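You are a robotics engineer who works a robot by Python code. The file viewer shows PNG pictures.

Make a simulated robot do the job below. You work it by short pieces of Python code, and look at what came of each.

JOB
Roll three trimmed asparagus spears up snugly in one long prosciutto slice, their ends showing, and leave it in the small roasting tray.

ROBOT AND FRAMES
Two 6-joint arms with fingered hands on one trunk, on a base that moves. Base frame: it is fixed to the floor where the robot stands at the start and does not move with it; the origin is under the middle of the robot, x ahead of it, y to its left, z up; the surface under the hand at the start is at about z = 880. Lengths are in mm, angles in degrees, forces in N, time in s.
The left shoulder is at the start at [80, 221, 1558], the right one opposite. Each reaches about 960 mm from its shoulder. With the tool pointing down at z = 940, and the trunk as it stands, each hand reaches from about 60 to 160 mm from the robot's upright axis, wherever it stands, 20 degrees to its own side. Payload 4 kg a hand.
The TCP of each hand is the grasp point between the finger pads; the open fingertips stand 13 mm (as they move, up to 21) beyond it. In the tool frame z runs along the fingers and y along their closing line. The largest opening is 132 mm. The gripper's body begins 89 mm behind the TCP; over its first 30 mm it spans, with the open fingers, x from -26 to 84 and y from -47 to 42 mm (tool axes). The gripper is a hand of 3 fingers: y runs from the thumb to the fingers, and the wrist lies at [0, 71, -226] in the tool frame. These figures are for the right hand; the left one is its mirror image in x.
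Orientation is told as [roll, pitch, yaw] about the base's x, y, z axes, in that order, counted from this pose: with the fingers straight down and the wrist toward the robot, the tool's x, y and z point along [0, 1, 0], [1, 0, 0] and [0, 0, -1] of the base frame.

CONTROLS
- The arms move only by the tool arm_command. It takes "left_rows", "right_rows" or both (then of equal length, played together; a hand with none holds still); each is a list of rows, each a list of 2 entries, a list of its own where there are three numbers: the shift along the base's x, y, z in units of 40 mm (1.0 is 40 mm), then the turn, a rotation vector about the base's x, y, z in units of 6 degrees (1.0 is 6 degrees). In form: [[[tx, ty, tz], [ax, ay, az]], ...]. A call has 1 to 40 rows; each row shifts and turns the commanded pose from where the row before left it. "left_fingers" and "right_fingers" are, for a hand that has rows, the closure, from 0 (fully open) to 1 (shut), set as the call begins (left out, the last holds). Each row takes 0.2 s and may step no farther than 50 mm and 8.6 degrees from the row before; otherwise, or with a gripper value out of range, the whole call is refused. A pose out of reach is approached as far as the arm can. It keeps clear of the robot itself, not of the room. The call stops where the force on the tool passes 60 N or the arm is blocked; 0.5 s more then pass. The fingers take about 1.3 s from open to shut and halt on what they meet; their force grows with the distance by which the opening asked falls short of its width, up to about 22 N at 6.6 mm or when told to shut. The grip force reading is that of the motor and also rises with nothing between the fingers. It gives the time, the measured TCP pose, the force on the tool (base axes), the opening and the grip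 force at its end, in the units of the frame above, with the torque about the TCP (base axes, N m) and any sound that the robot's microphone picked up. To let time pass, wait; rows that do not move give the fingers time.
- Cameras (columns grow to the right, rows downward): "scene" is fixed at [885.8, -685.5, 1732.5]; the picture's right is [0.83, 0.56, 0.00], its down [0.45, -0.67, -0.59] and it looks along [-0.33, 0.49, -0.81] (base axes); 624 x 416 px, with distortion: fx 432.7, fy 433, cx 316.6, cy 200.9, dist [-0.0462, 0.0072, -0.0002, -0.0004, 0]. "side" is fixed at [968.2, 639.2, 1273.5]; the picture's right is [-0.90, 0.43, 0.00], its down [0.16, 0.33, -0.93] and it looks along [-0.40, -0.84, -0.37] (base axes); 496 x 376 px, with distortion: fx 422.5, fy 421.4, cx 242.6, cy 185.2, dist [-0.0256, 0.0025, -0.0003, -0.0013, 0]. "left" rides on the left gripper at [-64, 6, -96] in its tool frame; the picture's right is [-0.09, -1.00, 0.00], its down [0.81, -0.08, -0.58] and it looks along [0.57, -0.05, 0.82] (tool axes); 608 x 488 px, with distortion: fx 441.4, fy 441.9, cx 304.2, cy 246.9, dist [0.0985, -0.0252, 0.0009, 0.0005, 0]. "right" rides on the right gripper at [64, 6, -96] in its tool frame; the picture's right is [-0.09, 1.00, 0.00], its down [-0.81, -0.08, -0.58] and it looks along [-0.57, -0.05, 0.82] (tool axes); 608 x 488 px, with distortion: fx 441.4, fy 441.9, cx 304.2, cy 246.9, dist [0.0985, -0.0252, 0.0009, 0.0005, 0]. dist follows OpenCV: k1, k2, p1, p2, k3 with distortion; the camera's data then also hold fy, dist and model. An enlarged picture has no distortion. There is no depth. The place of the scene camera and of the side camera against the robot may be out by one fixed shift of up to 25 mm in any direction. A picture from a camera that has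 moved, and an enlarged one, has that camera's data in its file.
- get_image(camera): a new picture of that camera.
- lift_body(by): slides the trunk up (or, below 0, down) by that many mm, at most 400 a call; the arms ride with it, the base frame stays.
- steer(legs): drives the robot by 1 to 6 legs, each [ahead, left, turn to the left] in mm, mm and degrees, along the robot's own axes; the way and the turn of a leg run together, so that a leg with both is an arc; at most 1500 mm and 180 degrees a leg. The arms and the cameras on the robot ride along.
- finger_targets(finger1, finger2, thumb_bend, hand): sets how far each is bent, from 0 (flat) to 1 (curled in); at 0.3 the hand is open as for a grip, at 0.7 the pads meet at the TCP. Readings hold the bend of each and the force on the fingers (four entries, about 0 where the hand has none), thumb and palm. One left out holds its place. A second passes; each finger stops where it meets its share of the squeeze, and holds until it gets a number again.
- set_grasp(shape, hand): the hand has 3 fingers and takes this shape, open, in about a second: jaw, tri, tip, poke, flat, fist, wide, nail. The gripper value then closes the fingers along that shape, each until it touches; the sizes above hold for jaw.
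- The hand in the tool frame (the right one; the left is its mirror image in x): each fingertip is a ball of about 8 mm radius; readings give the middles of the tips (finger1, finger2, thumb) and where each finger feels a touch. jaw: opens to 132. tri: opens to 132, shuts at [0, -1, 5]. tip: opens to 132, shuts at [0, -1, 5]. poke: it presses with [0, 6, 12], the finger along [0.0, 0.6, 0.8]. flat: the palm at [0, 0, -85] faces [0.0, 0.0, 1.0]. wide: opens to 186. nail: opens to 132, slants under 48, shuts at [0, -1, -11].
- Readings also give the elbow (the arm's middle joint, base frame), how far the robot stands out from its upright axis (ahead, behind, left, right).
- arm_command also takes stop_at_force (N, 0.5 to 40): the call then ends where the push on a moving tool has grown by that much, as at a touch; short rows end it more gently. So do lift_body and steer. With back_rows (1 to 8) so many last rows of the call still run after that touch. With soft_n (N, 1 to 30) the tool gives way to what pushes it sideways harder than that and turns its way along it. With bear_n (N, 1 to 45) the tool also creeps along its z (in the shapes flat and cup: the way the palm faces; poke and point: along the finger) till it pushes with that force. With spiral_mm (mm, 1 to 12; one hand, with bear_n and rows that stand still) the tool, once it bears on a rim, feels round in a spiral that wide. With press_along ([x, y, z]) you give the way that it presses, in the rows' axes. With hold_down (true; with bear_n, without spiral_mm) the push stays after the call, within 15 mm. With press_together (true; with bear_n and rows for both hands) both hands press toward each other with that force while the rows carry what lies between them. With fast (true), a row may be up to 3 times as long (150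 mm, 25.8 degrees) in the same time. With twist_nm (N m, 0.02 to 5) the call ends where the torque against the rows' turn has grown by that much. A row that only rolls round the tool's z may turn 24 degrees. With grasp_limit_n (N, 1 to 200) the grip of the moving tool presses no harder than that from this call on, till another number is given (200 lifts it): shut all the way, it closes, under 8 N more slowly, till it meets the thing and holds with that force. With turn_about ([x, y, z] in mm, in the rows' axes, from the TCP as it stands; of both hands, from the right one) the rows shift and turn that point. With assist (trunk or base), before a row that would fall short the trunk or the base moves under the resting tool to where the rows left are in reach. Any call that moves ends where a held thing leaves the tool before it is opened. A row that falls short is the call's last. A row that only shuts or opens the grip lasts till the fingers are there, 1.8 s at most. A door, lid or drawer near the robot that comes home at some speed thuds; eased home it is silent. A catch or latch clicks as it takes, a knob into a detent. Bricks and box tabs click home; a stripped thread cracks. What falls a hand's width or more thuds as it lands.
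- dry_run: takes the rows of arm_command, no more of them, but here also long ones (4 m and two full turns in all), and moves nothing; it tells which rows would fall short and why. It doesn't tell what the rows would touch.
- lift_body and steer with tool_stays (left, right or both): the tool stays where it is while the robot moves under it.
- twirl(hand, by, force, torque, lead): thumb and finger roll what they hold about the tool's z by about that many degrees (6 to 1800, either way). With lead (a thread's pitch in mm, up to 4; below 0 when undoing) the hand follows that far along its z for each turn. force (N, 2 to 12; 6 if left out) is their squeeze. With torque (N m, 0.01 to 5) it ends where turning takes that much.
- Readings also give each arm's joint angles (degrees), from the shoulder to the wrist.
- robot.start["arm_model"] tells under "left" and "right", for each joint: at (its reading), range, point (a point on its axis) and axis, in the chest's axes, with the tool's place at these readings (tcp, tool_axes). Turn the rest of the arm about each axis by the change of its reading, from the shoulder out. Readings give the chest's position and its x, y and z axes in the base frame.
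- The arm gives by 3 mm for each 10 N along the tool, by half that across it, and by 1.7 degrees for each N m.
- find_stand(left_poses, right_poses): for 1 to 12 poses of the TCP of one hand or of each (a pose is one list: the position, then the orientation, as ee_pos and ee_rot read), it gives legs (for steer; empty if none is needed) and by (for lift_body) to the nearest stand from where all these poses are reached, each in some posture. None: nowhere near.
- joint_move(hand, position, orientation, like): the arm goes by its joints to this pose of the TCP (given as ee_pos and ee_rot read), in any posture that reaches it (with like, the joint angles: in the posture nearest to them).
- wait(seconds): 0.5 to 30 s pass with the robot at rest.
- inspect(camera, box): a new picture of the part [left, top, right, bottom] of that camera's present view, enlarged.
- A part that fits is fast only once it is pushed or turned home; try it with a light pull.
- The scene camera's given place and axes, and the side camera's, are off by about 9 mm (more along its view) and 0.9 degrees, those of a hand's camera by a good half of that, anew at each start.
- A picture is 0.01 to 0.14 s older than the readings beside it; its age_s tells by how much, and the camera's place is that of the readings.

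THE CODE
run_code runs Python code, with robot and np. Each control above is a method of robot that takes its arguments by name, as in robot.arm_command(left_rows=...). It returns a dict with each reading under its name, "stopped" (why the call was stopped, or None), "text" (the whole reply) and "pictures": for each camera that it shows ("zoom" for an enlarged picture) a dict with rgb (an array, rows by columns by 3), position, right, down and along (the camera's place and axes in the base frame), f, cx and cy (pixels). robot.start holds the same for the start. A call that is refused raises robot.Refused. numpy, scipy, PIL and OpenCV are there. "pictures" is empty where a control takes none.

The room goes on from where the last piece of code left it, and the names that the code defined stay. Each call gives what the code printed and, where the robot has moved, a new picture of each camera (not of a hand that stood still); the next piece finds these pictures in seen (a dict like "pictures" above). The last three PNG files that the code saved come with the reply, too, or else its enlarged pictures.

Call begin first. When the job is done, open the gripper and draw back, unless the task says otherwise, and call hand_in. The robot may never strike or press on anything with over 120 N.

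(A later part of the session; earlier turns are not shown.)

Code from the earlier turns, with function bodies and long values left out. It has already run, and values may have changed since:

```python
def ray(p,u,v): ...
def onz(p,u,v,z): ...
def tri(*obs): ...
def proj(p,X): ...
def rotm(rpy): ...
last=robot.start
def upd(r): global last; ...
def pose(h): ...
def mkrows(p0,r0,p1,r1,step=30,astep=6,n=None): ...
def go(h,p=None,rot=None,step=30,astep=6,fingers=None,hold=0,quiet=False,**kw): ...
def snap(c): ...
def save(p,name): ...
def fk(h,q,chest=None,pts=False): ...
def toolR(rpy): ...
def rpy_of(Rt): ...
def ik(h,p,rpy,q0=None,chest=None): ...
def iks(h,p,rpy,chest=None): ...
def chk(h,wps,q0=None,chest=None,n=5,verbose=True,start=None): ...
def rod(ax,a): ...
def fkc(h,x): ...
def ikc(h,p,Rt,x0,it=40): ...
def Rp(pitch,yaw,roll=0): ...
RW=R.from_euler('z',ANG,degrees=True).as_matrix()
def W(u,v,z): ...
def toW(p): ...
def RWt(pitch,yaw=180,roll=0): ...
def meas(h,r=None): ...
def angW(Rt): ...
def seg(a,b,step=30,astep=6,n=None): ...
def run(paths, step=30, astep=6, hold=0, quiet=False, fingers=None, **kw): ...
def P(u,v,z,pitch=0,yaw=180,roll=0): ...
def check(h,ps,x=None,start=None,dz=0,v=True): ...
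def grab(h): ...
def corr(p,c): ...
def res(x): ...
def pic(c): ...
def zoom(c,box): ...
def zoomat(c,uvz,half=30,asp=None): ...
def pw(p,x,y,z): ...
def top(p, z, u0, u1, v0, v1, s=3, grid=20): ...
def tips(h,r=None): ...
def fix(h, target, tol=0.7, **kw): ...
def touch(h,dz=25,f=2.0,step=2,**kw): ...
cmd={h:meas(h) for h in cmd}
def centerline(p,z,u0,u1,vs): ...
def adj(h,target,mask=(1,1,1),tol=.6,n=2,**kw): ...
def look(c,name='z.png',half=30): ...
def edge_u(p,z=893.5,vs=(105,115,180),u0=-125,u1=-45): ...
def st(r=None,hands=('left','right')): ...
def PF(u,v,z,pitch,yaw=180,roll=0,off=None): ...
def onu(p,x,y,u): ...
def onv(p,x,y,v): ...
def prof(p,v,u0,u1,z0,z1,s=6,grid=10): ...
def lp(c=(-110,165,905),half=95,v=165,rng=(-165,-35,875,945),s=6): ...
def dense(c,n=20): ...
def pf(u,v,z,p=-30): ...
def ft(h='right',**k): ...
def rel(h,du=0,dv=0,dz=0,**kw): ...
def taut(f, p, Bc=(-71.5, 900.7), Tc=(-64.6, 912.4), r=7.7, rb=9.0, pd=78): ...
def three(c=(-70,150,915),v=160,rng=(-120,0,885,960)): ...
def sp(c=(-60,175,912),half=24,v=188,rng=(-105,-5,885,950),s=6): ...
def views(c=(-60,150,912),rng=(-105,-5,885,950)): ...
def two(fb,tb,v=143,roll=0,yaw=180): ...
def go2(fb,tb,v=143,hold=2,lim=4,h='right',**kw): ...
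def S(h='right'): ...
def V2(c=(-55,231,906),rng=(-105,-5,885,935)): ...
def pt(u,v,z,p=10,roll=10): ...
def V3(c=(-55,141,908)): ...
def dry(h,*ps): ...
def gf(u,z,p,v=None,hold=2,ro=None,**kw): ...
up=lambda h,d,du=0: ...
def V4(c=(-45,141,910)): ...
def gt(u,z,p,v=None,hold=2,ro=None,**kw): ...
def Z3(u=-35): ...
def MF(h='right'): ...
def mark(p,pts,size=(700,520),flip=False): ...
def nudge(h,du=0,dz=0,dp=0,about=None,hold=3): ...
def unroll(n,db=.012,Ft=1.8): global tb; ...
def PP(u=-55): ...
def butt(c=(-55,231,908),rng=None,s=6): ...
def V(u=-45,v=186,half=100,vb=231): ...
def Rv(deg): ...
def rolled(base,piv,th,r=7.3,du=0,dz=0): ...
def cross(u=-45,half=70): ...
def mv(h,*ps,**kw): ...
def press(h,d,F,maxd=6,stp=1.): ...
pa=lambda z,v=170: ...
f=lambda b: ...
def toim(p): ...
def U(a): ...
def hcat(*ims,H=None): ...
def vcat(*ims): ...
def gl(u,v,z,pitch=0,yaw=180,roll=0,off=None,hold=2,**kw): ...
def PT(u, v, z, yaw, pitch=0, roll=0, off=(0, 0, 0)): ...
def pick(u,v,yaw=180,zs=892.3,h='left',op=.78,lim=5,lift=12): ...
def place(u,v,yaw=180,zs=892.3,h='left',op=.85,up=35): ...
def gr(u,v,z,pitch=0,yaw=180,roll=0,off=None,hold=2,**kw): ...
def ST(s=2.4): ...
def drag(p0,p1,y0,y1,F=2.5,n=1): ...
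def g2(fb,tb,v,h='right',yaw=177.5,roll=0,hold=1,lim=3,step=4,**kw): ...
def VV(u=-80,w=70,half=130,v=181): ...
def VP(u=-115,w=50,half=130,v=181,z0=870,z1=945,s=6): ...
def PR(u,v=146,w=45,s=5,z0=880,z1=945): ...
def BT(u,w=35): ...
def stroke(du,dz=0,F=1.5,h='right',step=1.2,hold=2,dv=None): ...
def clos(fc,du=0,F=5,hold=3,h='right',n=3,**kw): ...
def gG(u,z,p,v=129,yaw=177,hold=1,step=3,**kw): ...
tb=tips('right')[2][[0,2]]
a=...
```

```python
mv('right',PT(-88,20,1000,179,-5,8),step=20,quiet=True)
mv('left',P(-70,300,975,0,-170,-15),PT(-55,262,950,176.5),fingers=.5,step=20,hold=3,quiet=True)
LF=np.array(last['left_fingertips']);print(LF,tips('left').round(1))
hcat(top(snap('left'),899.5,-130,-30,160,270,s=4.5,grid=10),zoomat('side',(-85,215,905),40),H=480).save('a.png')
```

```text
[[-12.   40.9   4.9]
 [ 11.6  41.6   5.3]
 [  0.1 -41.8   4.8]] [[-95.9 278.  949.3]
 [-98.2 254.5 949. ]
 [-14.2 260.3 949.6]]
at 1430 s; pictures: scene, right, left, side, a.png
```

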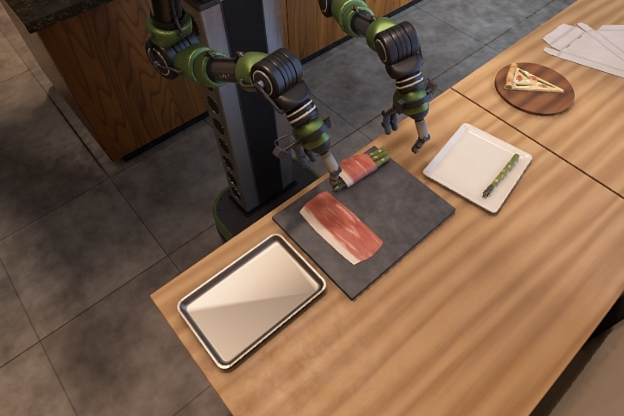

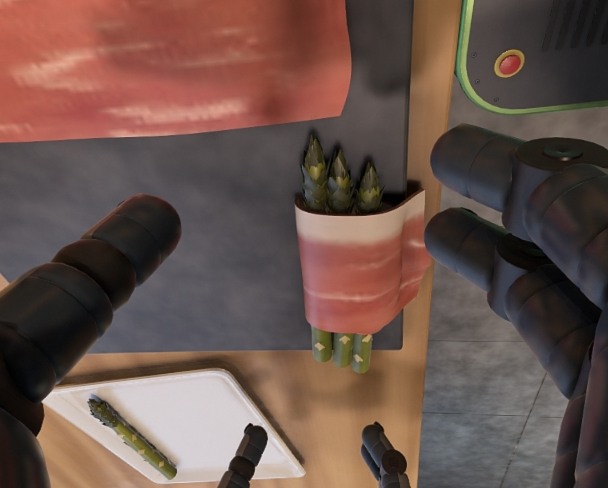

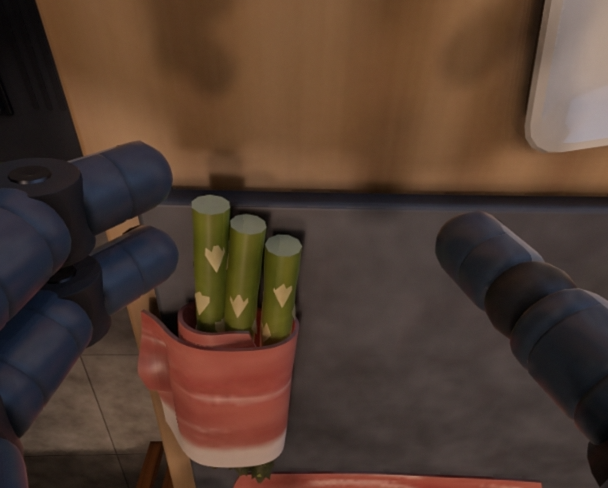

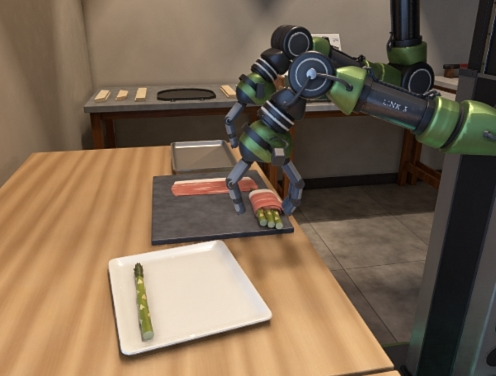

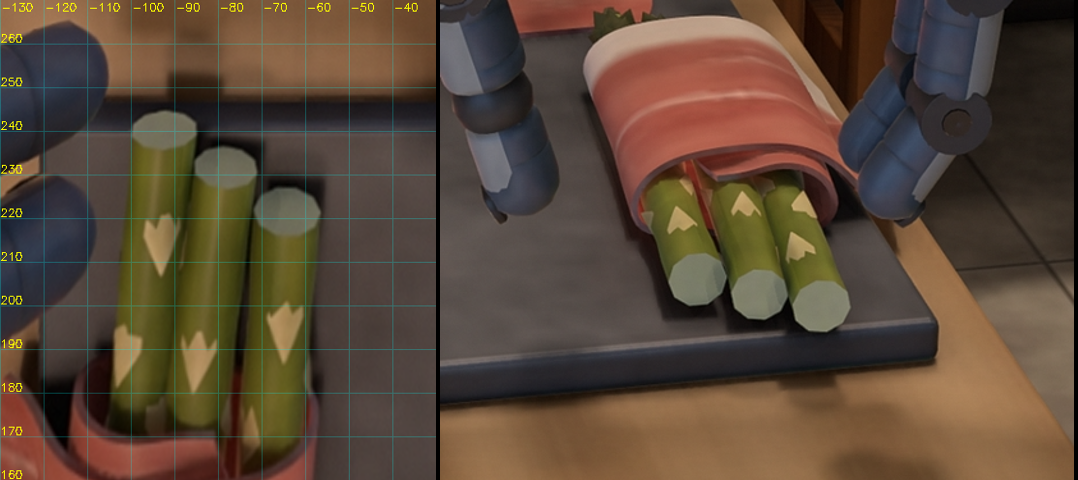

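```python
o=LF[1]
def gl2(u,v,z,off,yaw=176.5,pitch=0,roll=0,hold=1,step=3,**kw):
    r=mv('left',PT(u,v,z,yaw,pitch,roll,off=off),hold=hold,step=step,quiet=True,**kw)
    print('L',tips('left').round(1).tolist(),np.round(np.array(r['left_ft_force'])@RW,1),(r['stopped'] or '')[:40]);return r
gl2(-91,254,915,o,step=10,pitch=-3)
gl2(-91,253,903.5,o,pitch=-3,hold=2)
gl2(-92,239.5,903.5,o,pitch=-3,step=1.5,hold=2,stop_at_force=3)
a=snap('left')
gl2(-85.5,241.5,903.5,o,pitch=-3,step=2)
gl2(-86,229.5,903.5,o,pitch=-3,step=1.5,hold=2,stop_at_force=3)
b=snap('left')
gl2(-86,240,905,o,pitch=-3,step=3,hold=0)
gl2(-96,254,945,o,step=10,hold=2)
vcat(hcat(a,b,H=300),hcat(top(snap('left'),899.5,-130,-30,160,250,s=4.5,grid=10),top(snap('right'),900,-150,-30,20,120,s=4,grid=10))).save('a.png')
```

```text
L [[-91.3, 278.8, 919.0], [-93.6, 255.3, 918.7], [-9.8, 261.2, 922.9]] [ 0.1 -0.3  0.3] 
L [[-92.0, 277.8, 907.8], [-94.3, 254.3, 907.5], [-10.4, 260.2, 911.7]] [-0.5 -0.5  0.6] 
L [[-91.6, 265.2, 907.3], [-93.9, 241.7, 907.0], [-10.0, 247.5, 911.2]] [ 0.1 -0.1  0.8] 
L [[-85.6, 266.1, 907.4], [-87.8, 242.6, 907.1], [-4.0, 248.4, 911.3]] [-0.6 -0.7  0.2] 
L [[-85.9, 255.5, 908.5], [-88.2, 232.0, 908.2], [-4.3, 237.8, 912.4]] [-0.4  0.1  0.3] 
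L [[-85.6, 265.1, 908.3], [-87.9, 241.6, 908.0], [-4.0, 247.4, 912.2]] [ 0.8 -0.5 -0.1] 
L [[-94.5, 278.7, 948.4], [-96.8, 255.2, 948.1], [-12.8, 261.0, 948.3]] [0.7 0.3 0.6]
at 1441 s; pictures: scene, side, a.png
```

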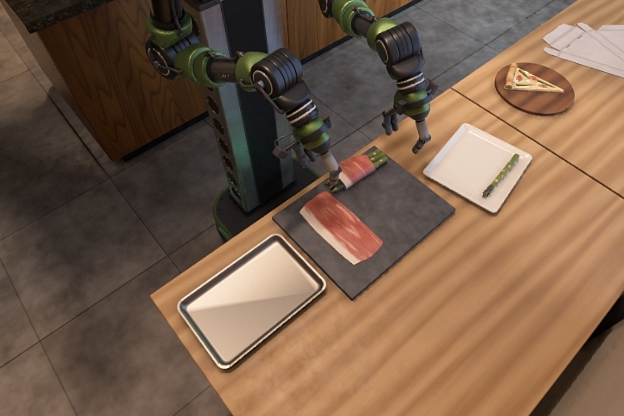

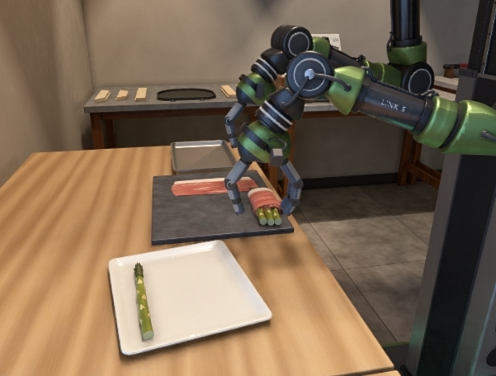

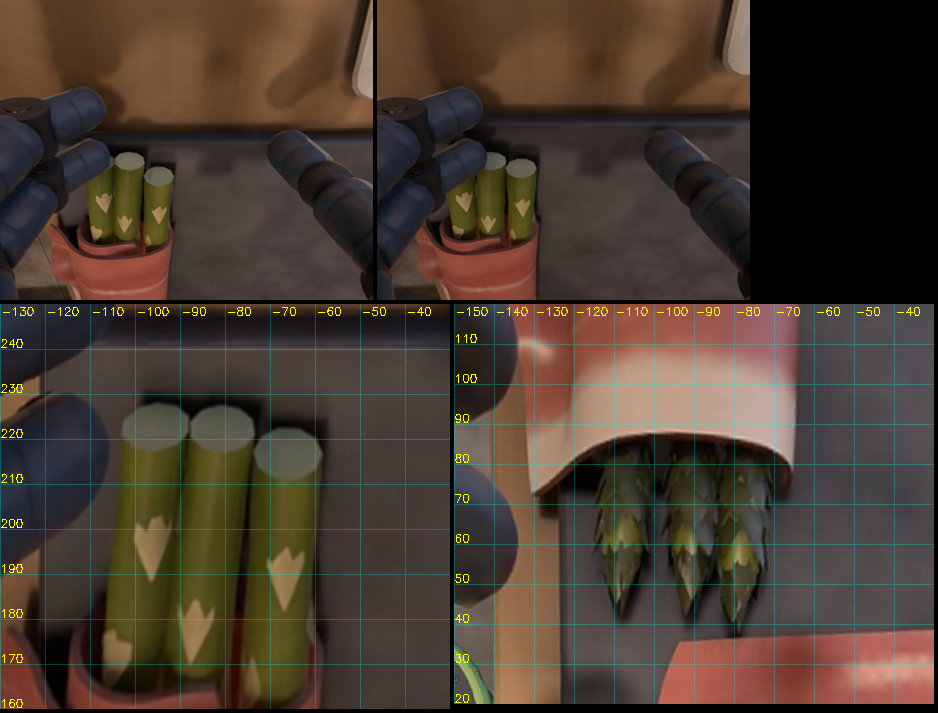

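```python
for h in ['left','right']:
    print(h,toW(cmd[h][0]).round(1),toW(meas(h)[0]).round(1))
    cmd[h]=(meas(h)[0],cmd[h][1])
g2((-117,930),(-47,930),201,'left',yaw=176.5,hold=2,lim=4,step=10)
g2((-117,910),(-47,910),201,'left',yaw=176.5,hold=2,lim=4,step=6)
g2((-116,902.8),(-48,902.8),201,'left',yaw=176.5,hold=2,lim=4,step=2,stop_at_force=2)
mv('right',cmd['right'],fingers=0.,hold=5,quiet=True)
RF=np.array(last['right_fingertips']);print(RF)
o2=RF[np.argmax([t[1] for t in tips('right')[:2]])]
def gr2(u,v,z,off,yaw=177,pitch=0,roll=0,hold=1,step=3,**kw):
    r=mv('right',PT(u,v,z,yaw,pitch,roll,off=off),hold=hold,step=step,quiet=True,**kw)
    print('R',tips('right').round(1).tolist(),np.round(np.array(r['right_ft_force'])@RW,1),(r['stopped'] or '')[:40]);return r
gr2(-90,47,945,o2,pitch=-3,roll=-4,step=15)
gr2(-90,47,920,o2,pitch=-3,roll=-4,step=6,hold=2)
hcat(snap('left'),zoomat('scene',(-90,50,905),22),snap('right'),H=400).save('a.png')
```

```text
left [-53.8 263.  950.3] [-54.5 264.  953.2]
right [ -88.   20. 1000.] [-87.7  18.  999.2]
f [-116.5  931.3] t [-47.7 931.1] v 196.5 p -0 F [ 0.1 -0.3 -0.2] ff [0. 0. 0.] 
f [-118.1  910.6] t [-49.3 910.8] v 196.7 p -0 F [-0.2 -0.1 -0. ] ff [0. 0. 0.] 
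f [-117.7  904.3] t [-49.  904.2] v 196.9 p -0 F [0.1 0.3 0. ] ff [0.1 0.  0. ] 
[[ 11.8  74.    5.5]
 [-12.9  73.2   4.4]
 [  0.  -75.    4.3]]
R [[-91.9, 23.2, 947.2], [-89.8, 47.8, 946.5], [57.3, 27.5, 955.3]] [ 0.7 -0.4  0.1] 
R [[-91.8, 22.7, 919.7], [-89.7, 47.3, 919.0], [57.4, 27.0, 927.8]] [ 0.1 -0.2 -0.2]
at 1451 s; pictures: scene, right, left, side, a.png
```

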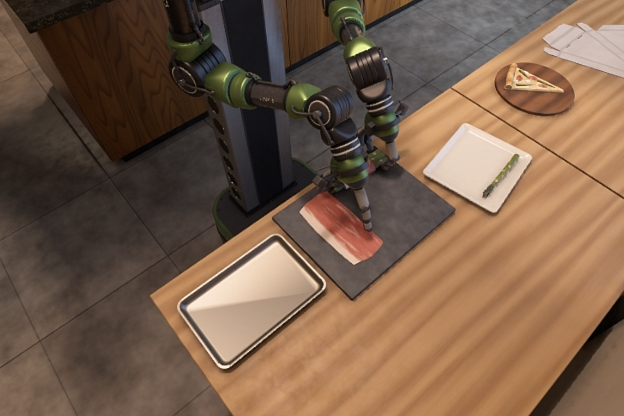

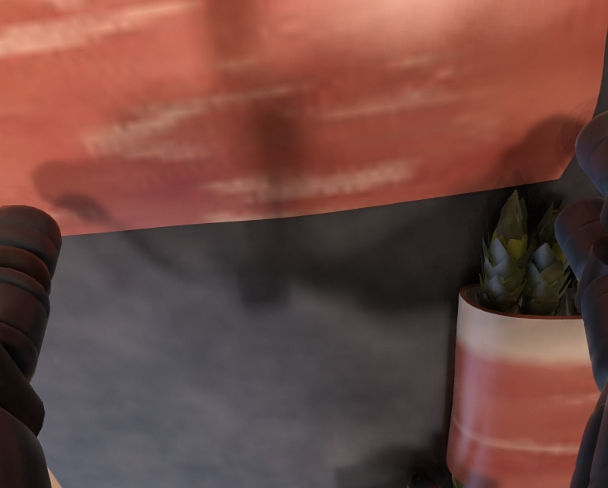

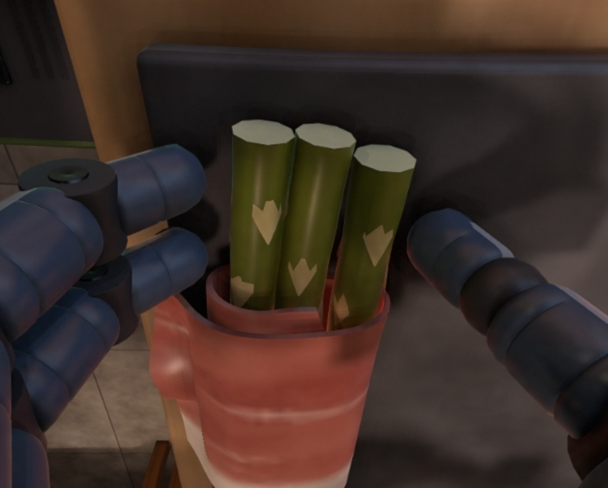

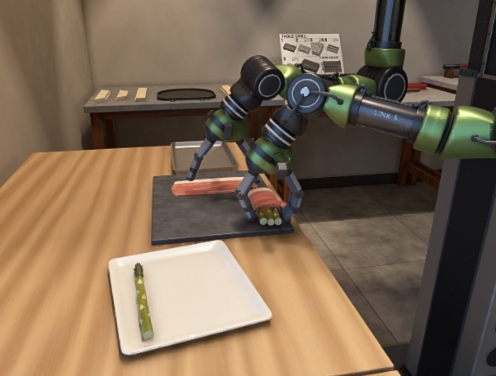

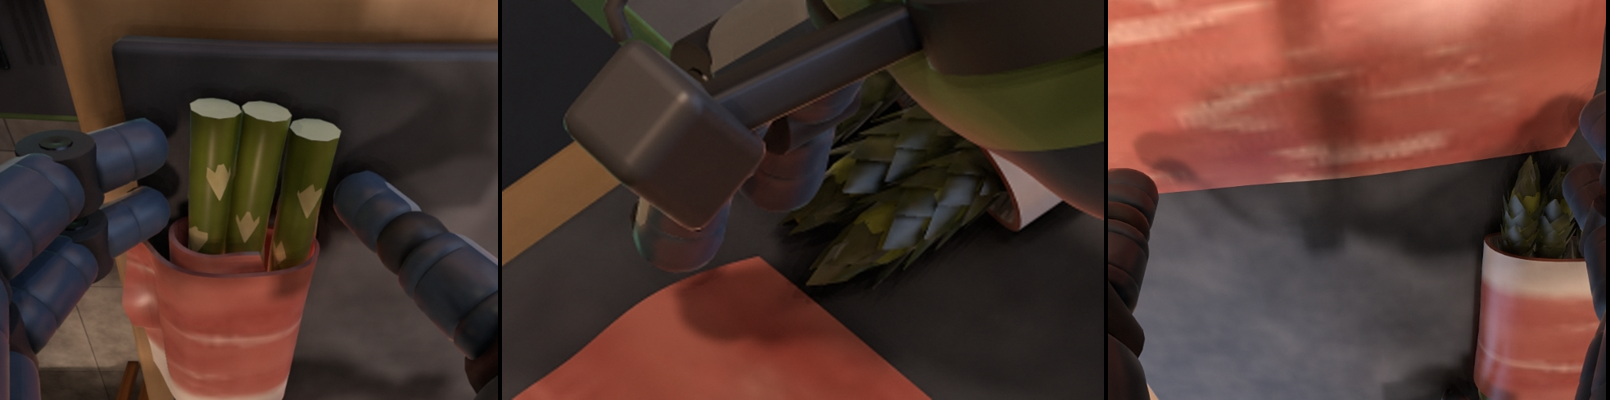

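```python
g2((-114,902.5),(-48,902.5),204,'left',yaw=176.5,hold=2,lim=4,step=2)
gr2(-89.5,51,916,o2,pitch=-3,roll=-4,step=3,hold=2)
gr2(-89.5,51,905,o2,pitch=-3,roll=-4,step=1,hold=2,stop_at_force=1.8)
print(last['right_finger forces'])
a=snap('left')
rel('right',0,0,-1.2,step=1,hold=3,quiet=True);S();print(MF())
hcat(a,snap('left'),zoomat('side',(-82,220,905),25),H=380).save('a.png')
```

```text
f [-116.6  904.3] t [-51.4 904.5] v 201.7 p -0 F [-0.2  0.6  0.1] ff [0.1 0.  0. ] 
R [[-91.0, 26.4, 915.9], [-88.9, 51.1, 915.2], [58.2, 30.7, 924.0]] [-0.4 -0.1 -0.2] 
R [[-91.8, 26.7, 906.5], [-89.7, 51.4, 905.9], [57.4, 31.0, 914.4]] [ 0.5 -0.3  1.8] 
[0.0, 1.6, 0.1, 0.0, 0.0, 0.1]
f [-90.1 905.6] t [ 58.1 913.6] v 32.1 F [ 0.4 -1.4  2.5] ff [0.  2.5 0.  0.  0.1 0. ] bend [0.3, 0.3, 0.3] None
[ 0.2 -0.8  2.8]
at 1457 s; pictures: scene, right, left, side, a.png
```

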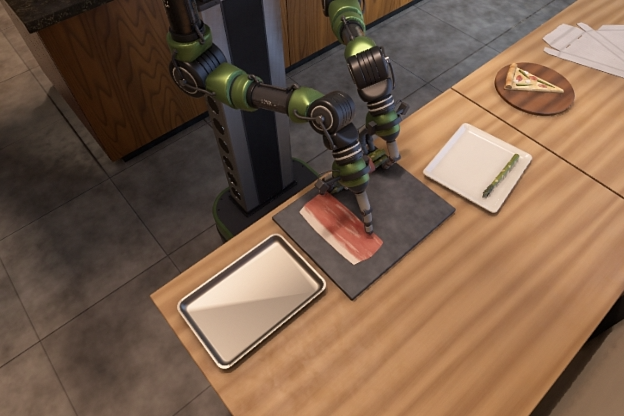

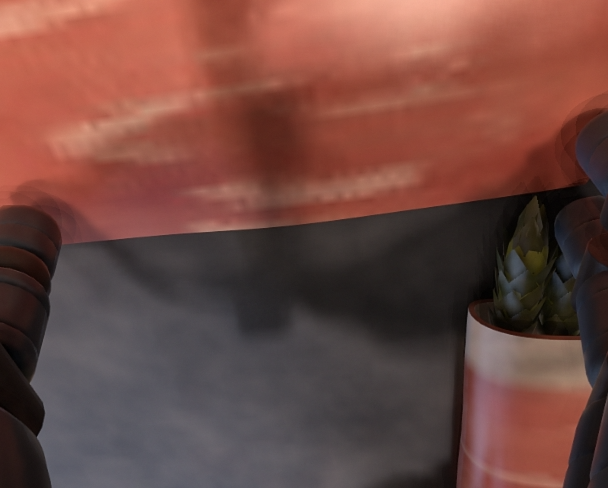

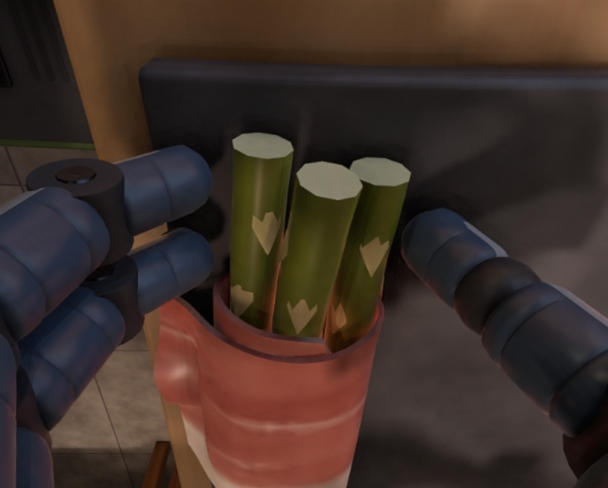

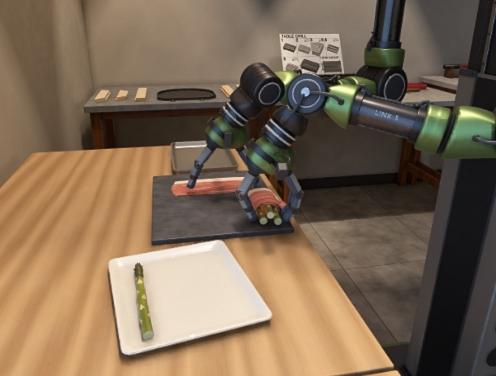

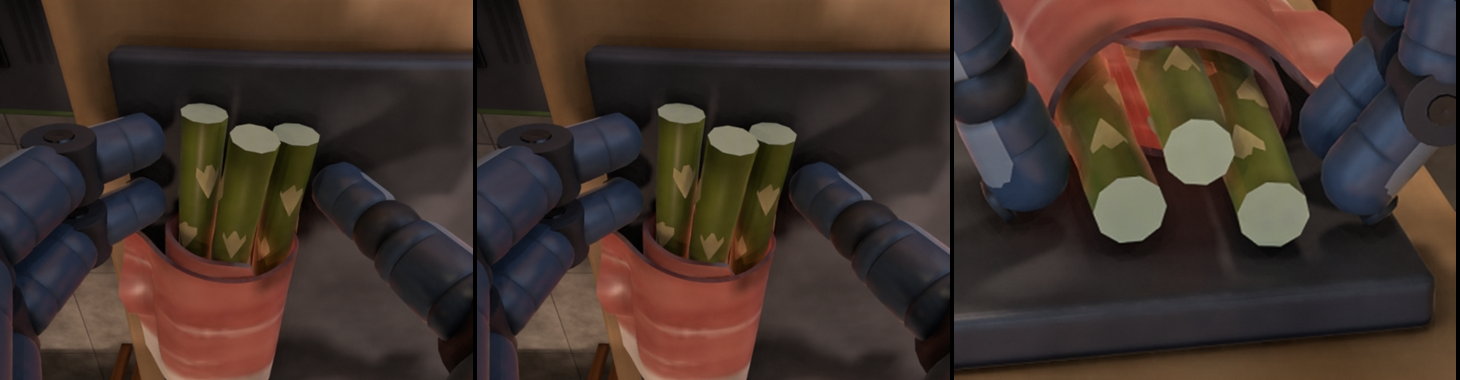

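```python
for tu in [-53,-58,-62]:
    g2((-110,901.2),(tu,901.2),204,'left',yaw=176.5,hold=4,lim=5,step=2)
    if tu==-53: a=snap('left')
hcat(a,snap('left'),zoomat('side',(-88,220,905),25),H=380).save('a.png');S()
```

```text
f [-111.2  902.3] t [-55.7 901. ] v 202.2 p -0 F [-0.1  0.1 -0.2] ff [0.1 0.1 0. ] 
f [-111.9  902.9] t [-59.7 902.8] v 201.8 p -0 F [ 0.3 -0.1  0.4] ff [0.  0.1 0.4] 
f [-111.9  902.5] t [-63.6 901.4] v 201.7 p -0 F [ 0.2  0.2 -0. ] ff [0.  0.  0.6] 
f [-89.7 904.8] t [ 58.5 913. ] v 31.8 F [-1.2  0.1  2.3] ff [0.  1.6 0.  0.  0.  0.1] bend [0.3, 0.3, 0.3] None
at 1461 s; pictures: scene, left, side, a.png
```

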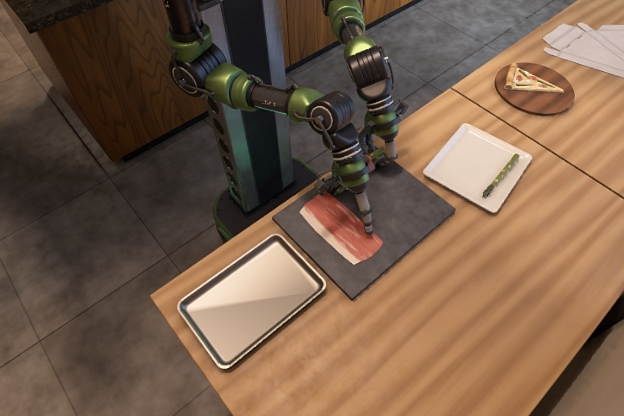

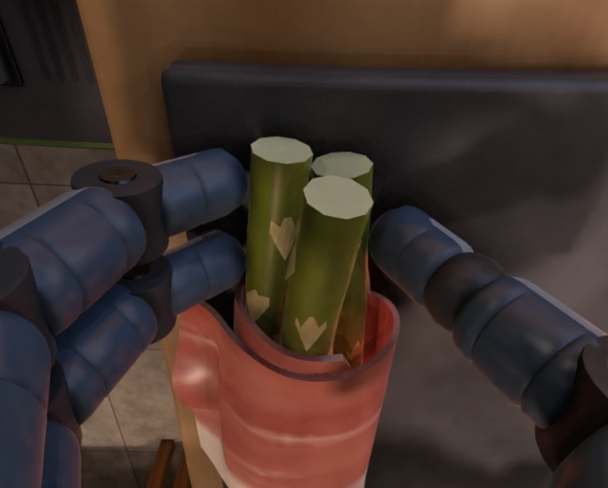

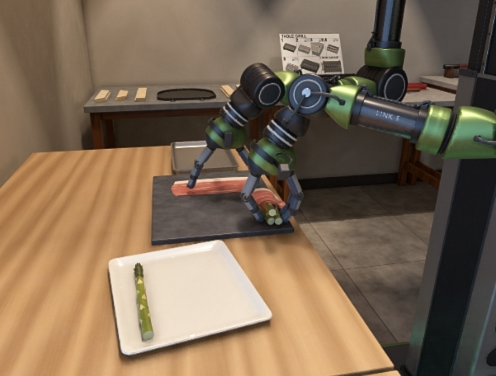

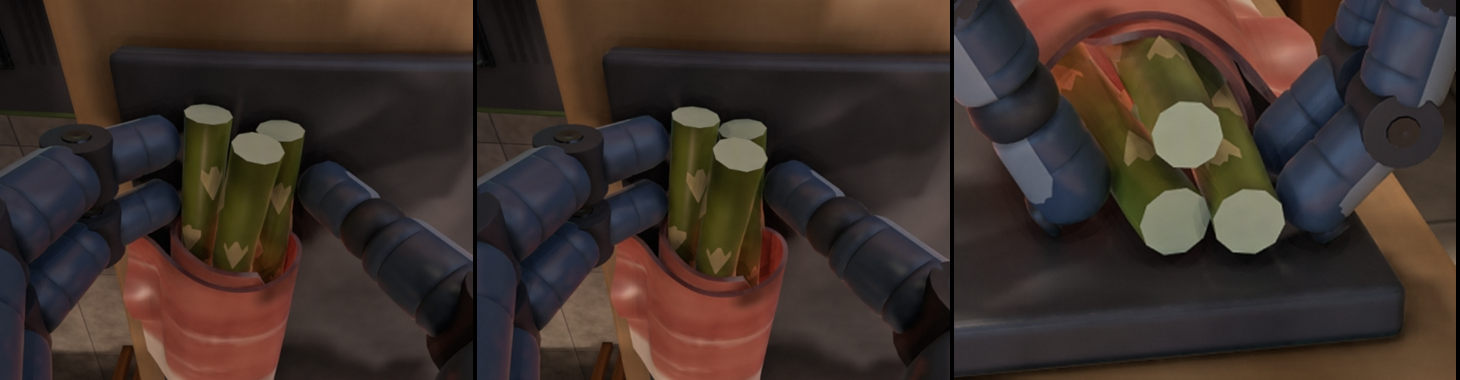

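```python
g2((-110,901.2),(-64.5,901.2),204,'left',yaw=176.5,hold=4,lim=5,step=2)
g2((-109,901.2),(-66.5,901.2),204,'left',yaw=176.5,hold=4,lim=5,step=2)
a=snap('left')
rel('right',0,0,8,step=1.5,hold=2,quiet=True);S('left')
rel('right',0,-10,40,step=8,hold=1,quiet=True)
mv('right',PT(-92,45,965,177,-3,10),fingers=.55,step=15,hold=3,quiet=True);S('left')
vcat(hcat(a,snap('left'),zoomat('side',(-88,220,905),25),H=330),hcat(zoomat('right',(-92,75,905),130),zoomat('scene',(-90,110,905),36),H=400)).save('a.png')
```

```text
f [-111.9  903.7] t [-65.2 902.3] v 202.4 p -0 F [0.1 0.1 0.2] ff [0.2 0.5 0.5] 
f [-111.4  903.3] t [-67.7 903.9] v 202.8 p -0 F [0.1 0.2 0. ] ff [1.4 2.2 3.6] 
f [-110.7  903.8] t [-67.6 903.9] v 203.0 F [ 0.2  0.8 -0.8] ff [1.5 1.7 0.  0.  3.2 0.1] bend [0.62, 0.62, 0.61] None
f [-110.3  903.1] t [-68.  903.1] v 203.7 F [ 0.2 -0.3  1.1] ff [1.  0.1 0.1 0.1 2.4 0. ] bend [0.62, 0.62, 0.62] None
at 1470 s; pictures: scene, right, left, side, a.png
```

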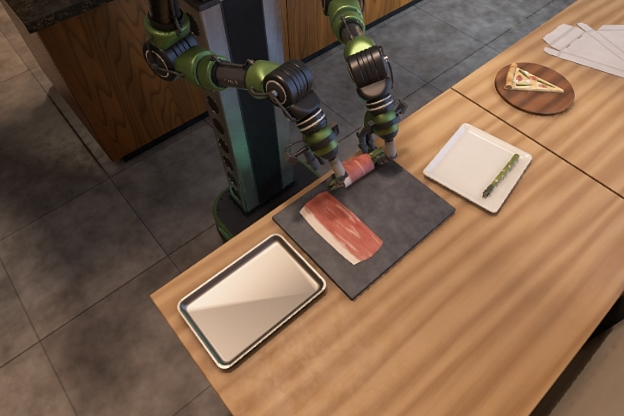

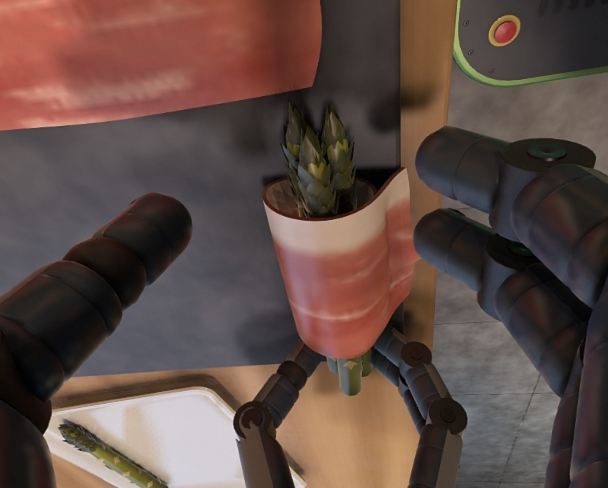

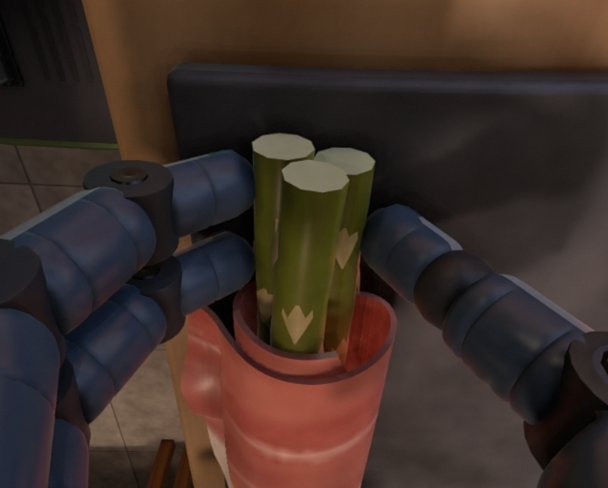

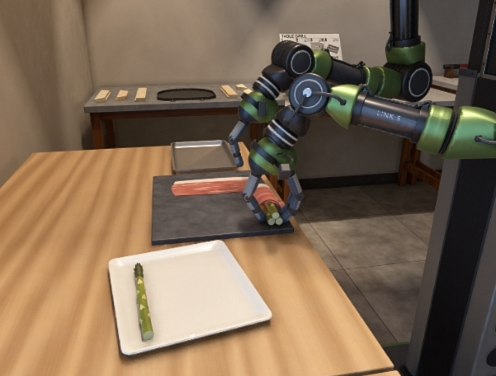

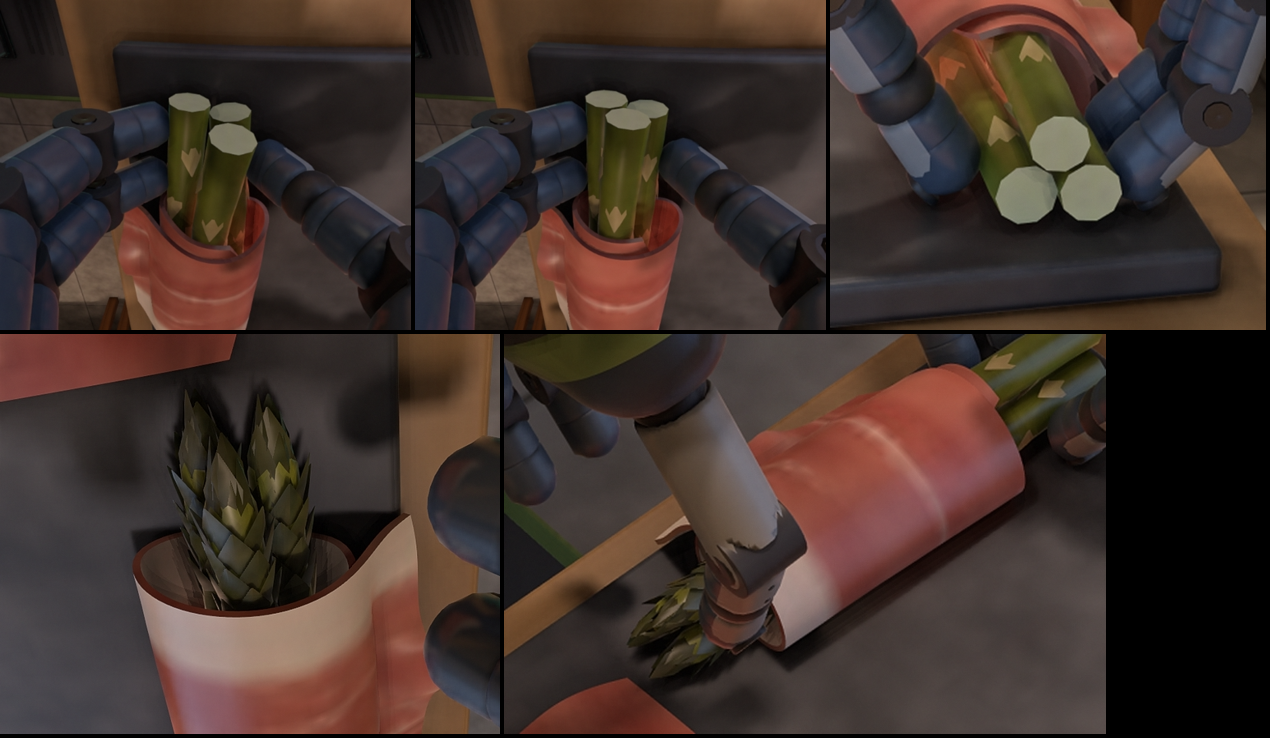

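```python
a=top(snap('right'),903,-150,-40,30,120,s=4,grid=10)
mv('right',PT(-100,90,990,177,0,10),step=15,quiet=True,fingers=0.,hold=3)
oT=np.array(last['right_fingertips'])[2];print(oT)
gr2(-48,126,950,oT,roll=10,step=15)
gr2(-48,126,912,oT,roll=10,step=8,hold=2)
def LV(u=-90,v=176,w=45,s=6): return prof(snap('left'),v,u-w,u+w,880,940,s=s)
hcat(a,LV(),zoomat('scene',(-85,128,905),32),H=380).save('a.png')
```

```text
[  0.2 -75.    4.1]
R [[-196.3, 123.8, 946.3], [-194.2, 146.9, 951.6], [-46.6, 126.9, 950.6]] [ 0.2 -0.9  0.9] 
R [[-197.4, 123.7, 907.3], [-195.3, 146.7, 912.6], [-47.7, 126.8, 911.6]] [-0.1  0.4  0.2]
at 1474 s; pictures: scene, right, side, a.png
```

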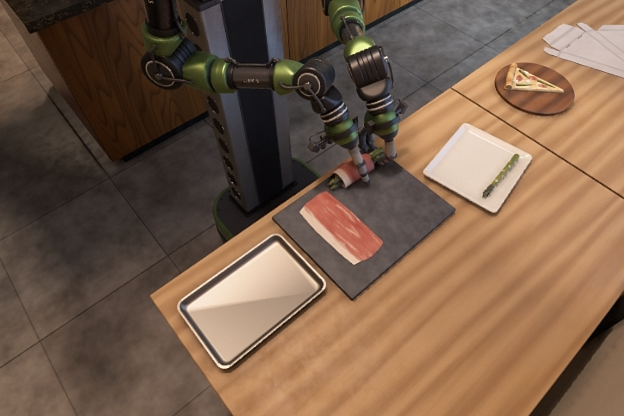

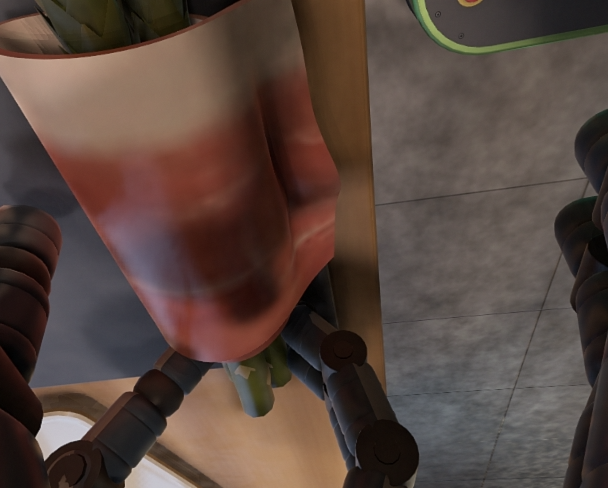

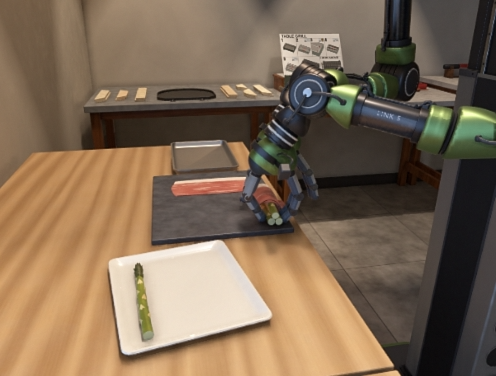

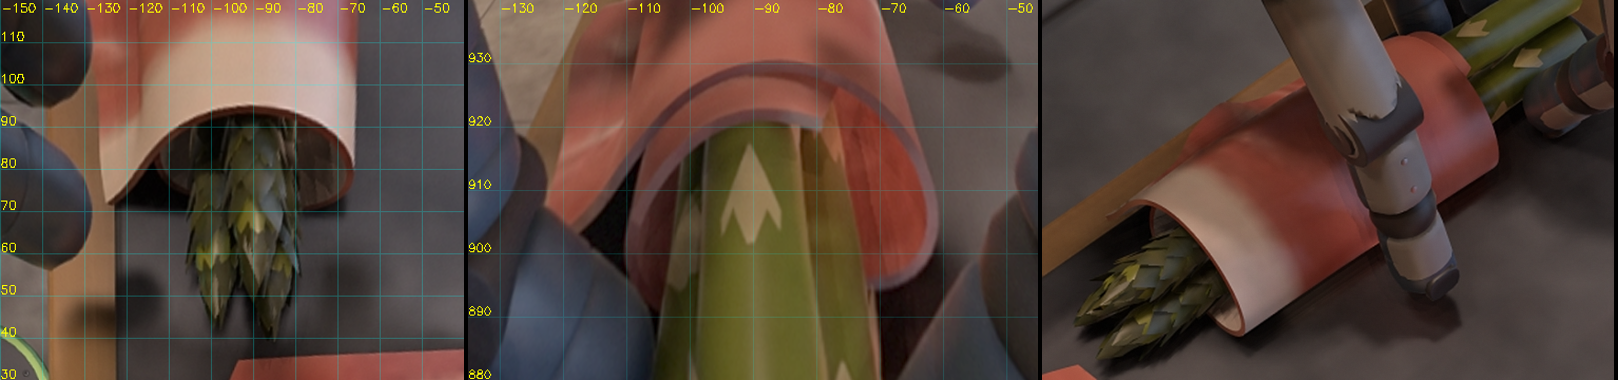

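```python
gr2(-50,126,902.5,oT,roll=10,pitch=10,step=4,hold=1)
gr2(-60,126,904,oT,roll=10,pitch=10,step=1.5,hold=0)
gr2(-66,126,907,oT,roll=10,pitch=10,step=1.5,hold=2)
a=LV();a2=zoomat('scene',(-88,128,905),30)
gr2(-69,126,911.5,oT,roll=10,pitch=10,step=1.5,hold=0)
gr2(-74,126,921,oT,roll=10,pitch=8,step=1.5,hold=2)
S('left')
vcat(hcat(a,a2,H=330),hcat(LV(),zoomat('scene',(-88,128,905),30),H=330)).save('a.png')
```

```text
R [[-198.8, 119.0, 925.0], [-196.7, 142.0, 930.3], [-50.8, 127.5, 903.4]] [ 1.1 -0.1  0.3] 
R [[-207.4, 119.0, 924.1], [-205.3, 142.1, 929.4], [-59.5, 127.6, 902.5]] [ 0.2  1.2 -0.3] 
R [[-212.3, 119.4, 928.4], [-210.1, 142.5, 933.7], [-64.3, 128.0, 906.8]] [-0.6 -0.4 -0.2] 
R [[-215.7, 119.7, 932.3], [-213.5, 142.8, 937.6], [-67.7, 128.3, 910.7]] [ 0.2  0.9 -0.5] 
R [[-222.2, 121.0, 937.7], [-219.9, 144.0, 942.9], [-73.6, 127.7, 920.4]] [ 0.6 -0.  -0.1] 
f [-111.6  902.1] t [-69.3 902.7] v 201.9 F [1.1 0.1 0.7] ff [0.7 0.8 0.  0.  2.9 0. ] bend [0.62, 0.62, 0.63] None
at 1482 s; pictures: scene, right, side, a.png
```

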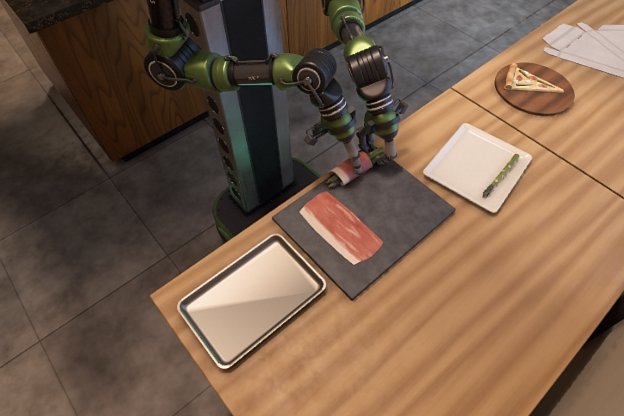

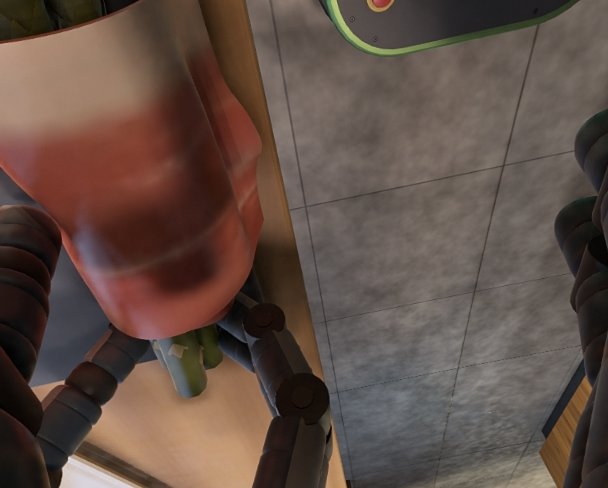

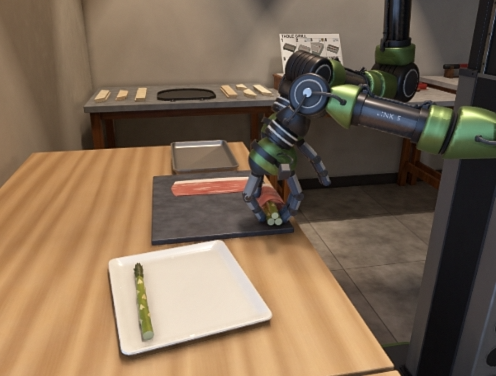

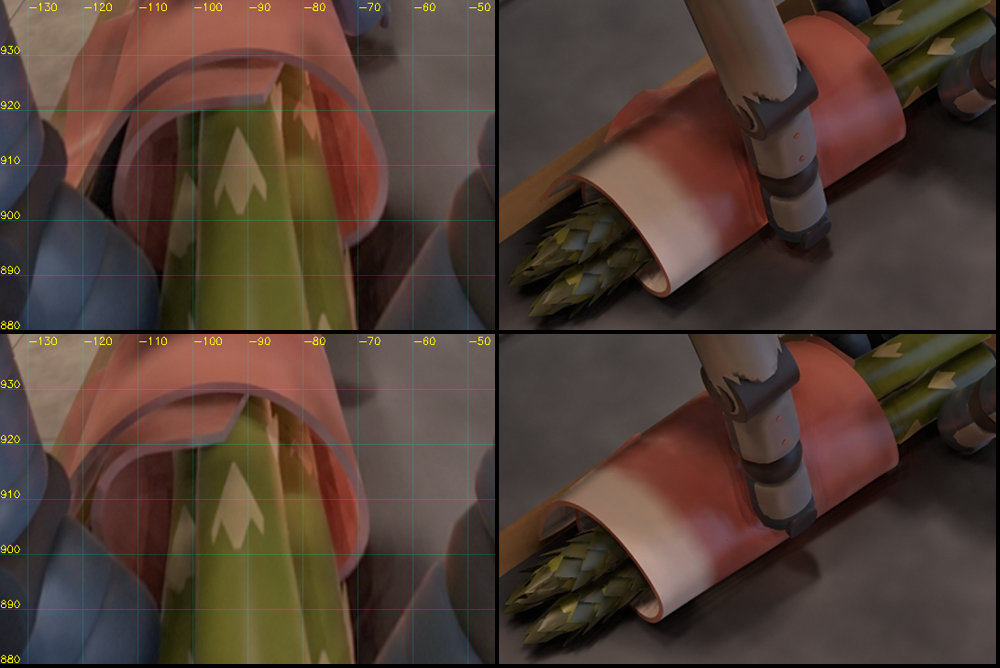

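```python
gr2(-68,126,930,oT,roll=10,pitch=4,step=3,hold=0)
gr2(-80,126,942,oT,roll=10,pitch=0,step=4,hold=0)
gr2(-104,126,941,oT,roll=10,pitch=-2,step=5,hold=1)
a=LV()
gr2(-104,126,928.5,oT,roll=10,pitch=-2,step=1.5,hold=2)
gr2(-97,126,930,oT,roll=10,pitch=-2,step=1.2,hold=2)
b=LV()
gr2(-90,126,930.5,oT,roll=10,pitch=-2,step=1.2,hold=2)
S('left')
vcat(hcat(a,b,H=300),hcat(LV(),zoomat('scene',(-92,128,905),30),H=330)).save('a.png')
```

```text
R [[-216.5, 121.3, 936.3], [-214.5, 144.3, 941.5], [-66.9, 127.0, 930.1]] [-0.1  0.7  0. ] 
R [[-228.3, 124.0, 937.5], [-226.3, 147.0, 942.8], [-78.6, 127.1, 941.0]] [ 0.3 -0.8  0. ] 
R [[-253.4, 123.5, 932.9], [-251.4, 146.6, 938.2], [-103.9, 126.4, 940.8]] [-1.2  0.1  0.4] 
R [[-252.7, 123.7, 919.2], [-250.8, 146.8, 924.5], [-103.2, 126.5, 927.3]] [ 0.8 -0.4  0.3] 
R [[-244.3, 125.5, 921.1], [-242.4, 148.5, 926.4], [-94.8, 128.0, 929.6]] [-0.6 -0.5  1.5] 
R [[-239.4, 124.5, 921.8], [-237.5, 147.5, 927.1], [-88.6, 127.6, 930.2]] [ 0.2 -0.1  0.6] 
f [-111.4  903.3] t [-69.4 902.6] v 202.0 F [-0.1  0.7  0.1] ff [2.2 0.8 0.  0.1 3.8 0. ] bend [0.62, 0.62, 0.62] None
at 1492 s; pictures: scene, right, side, a.png
```

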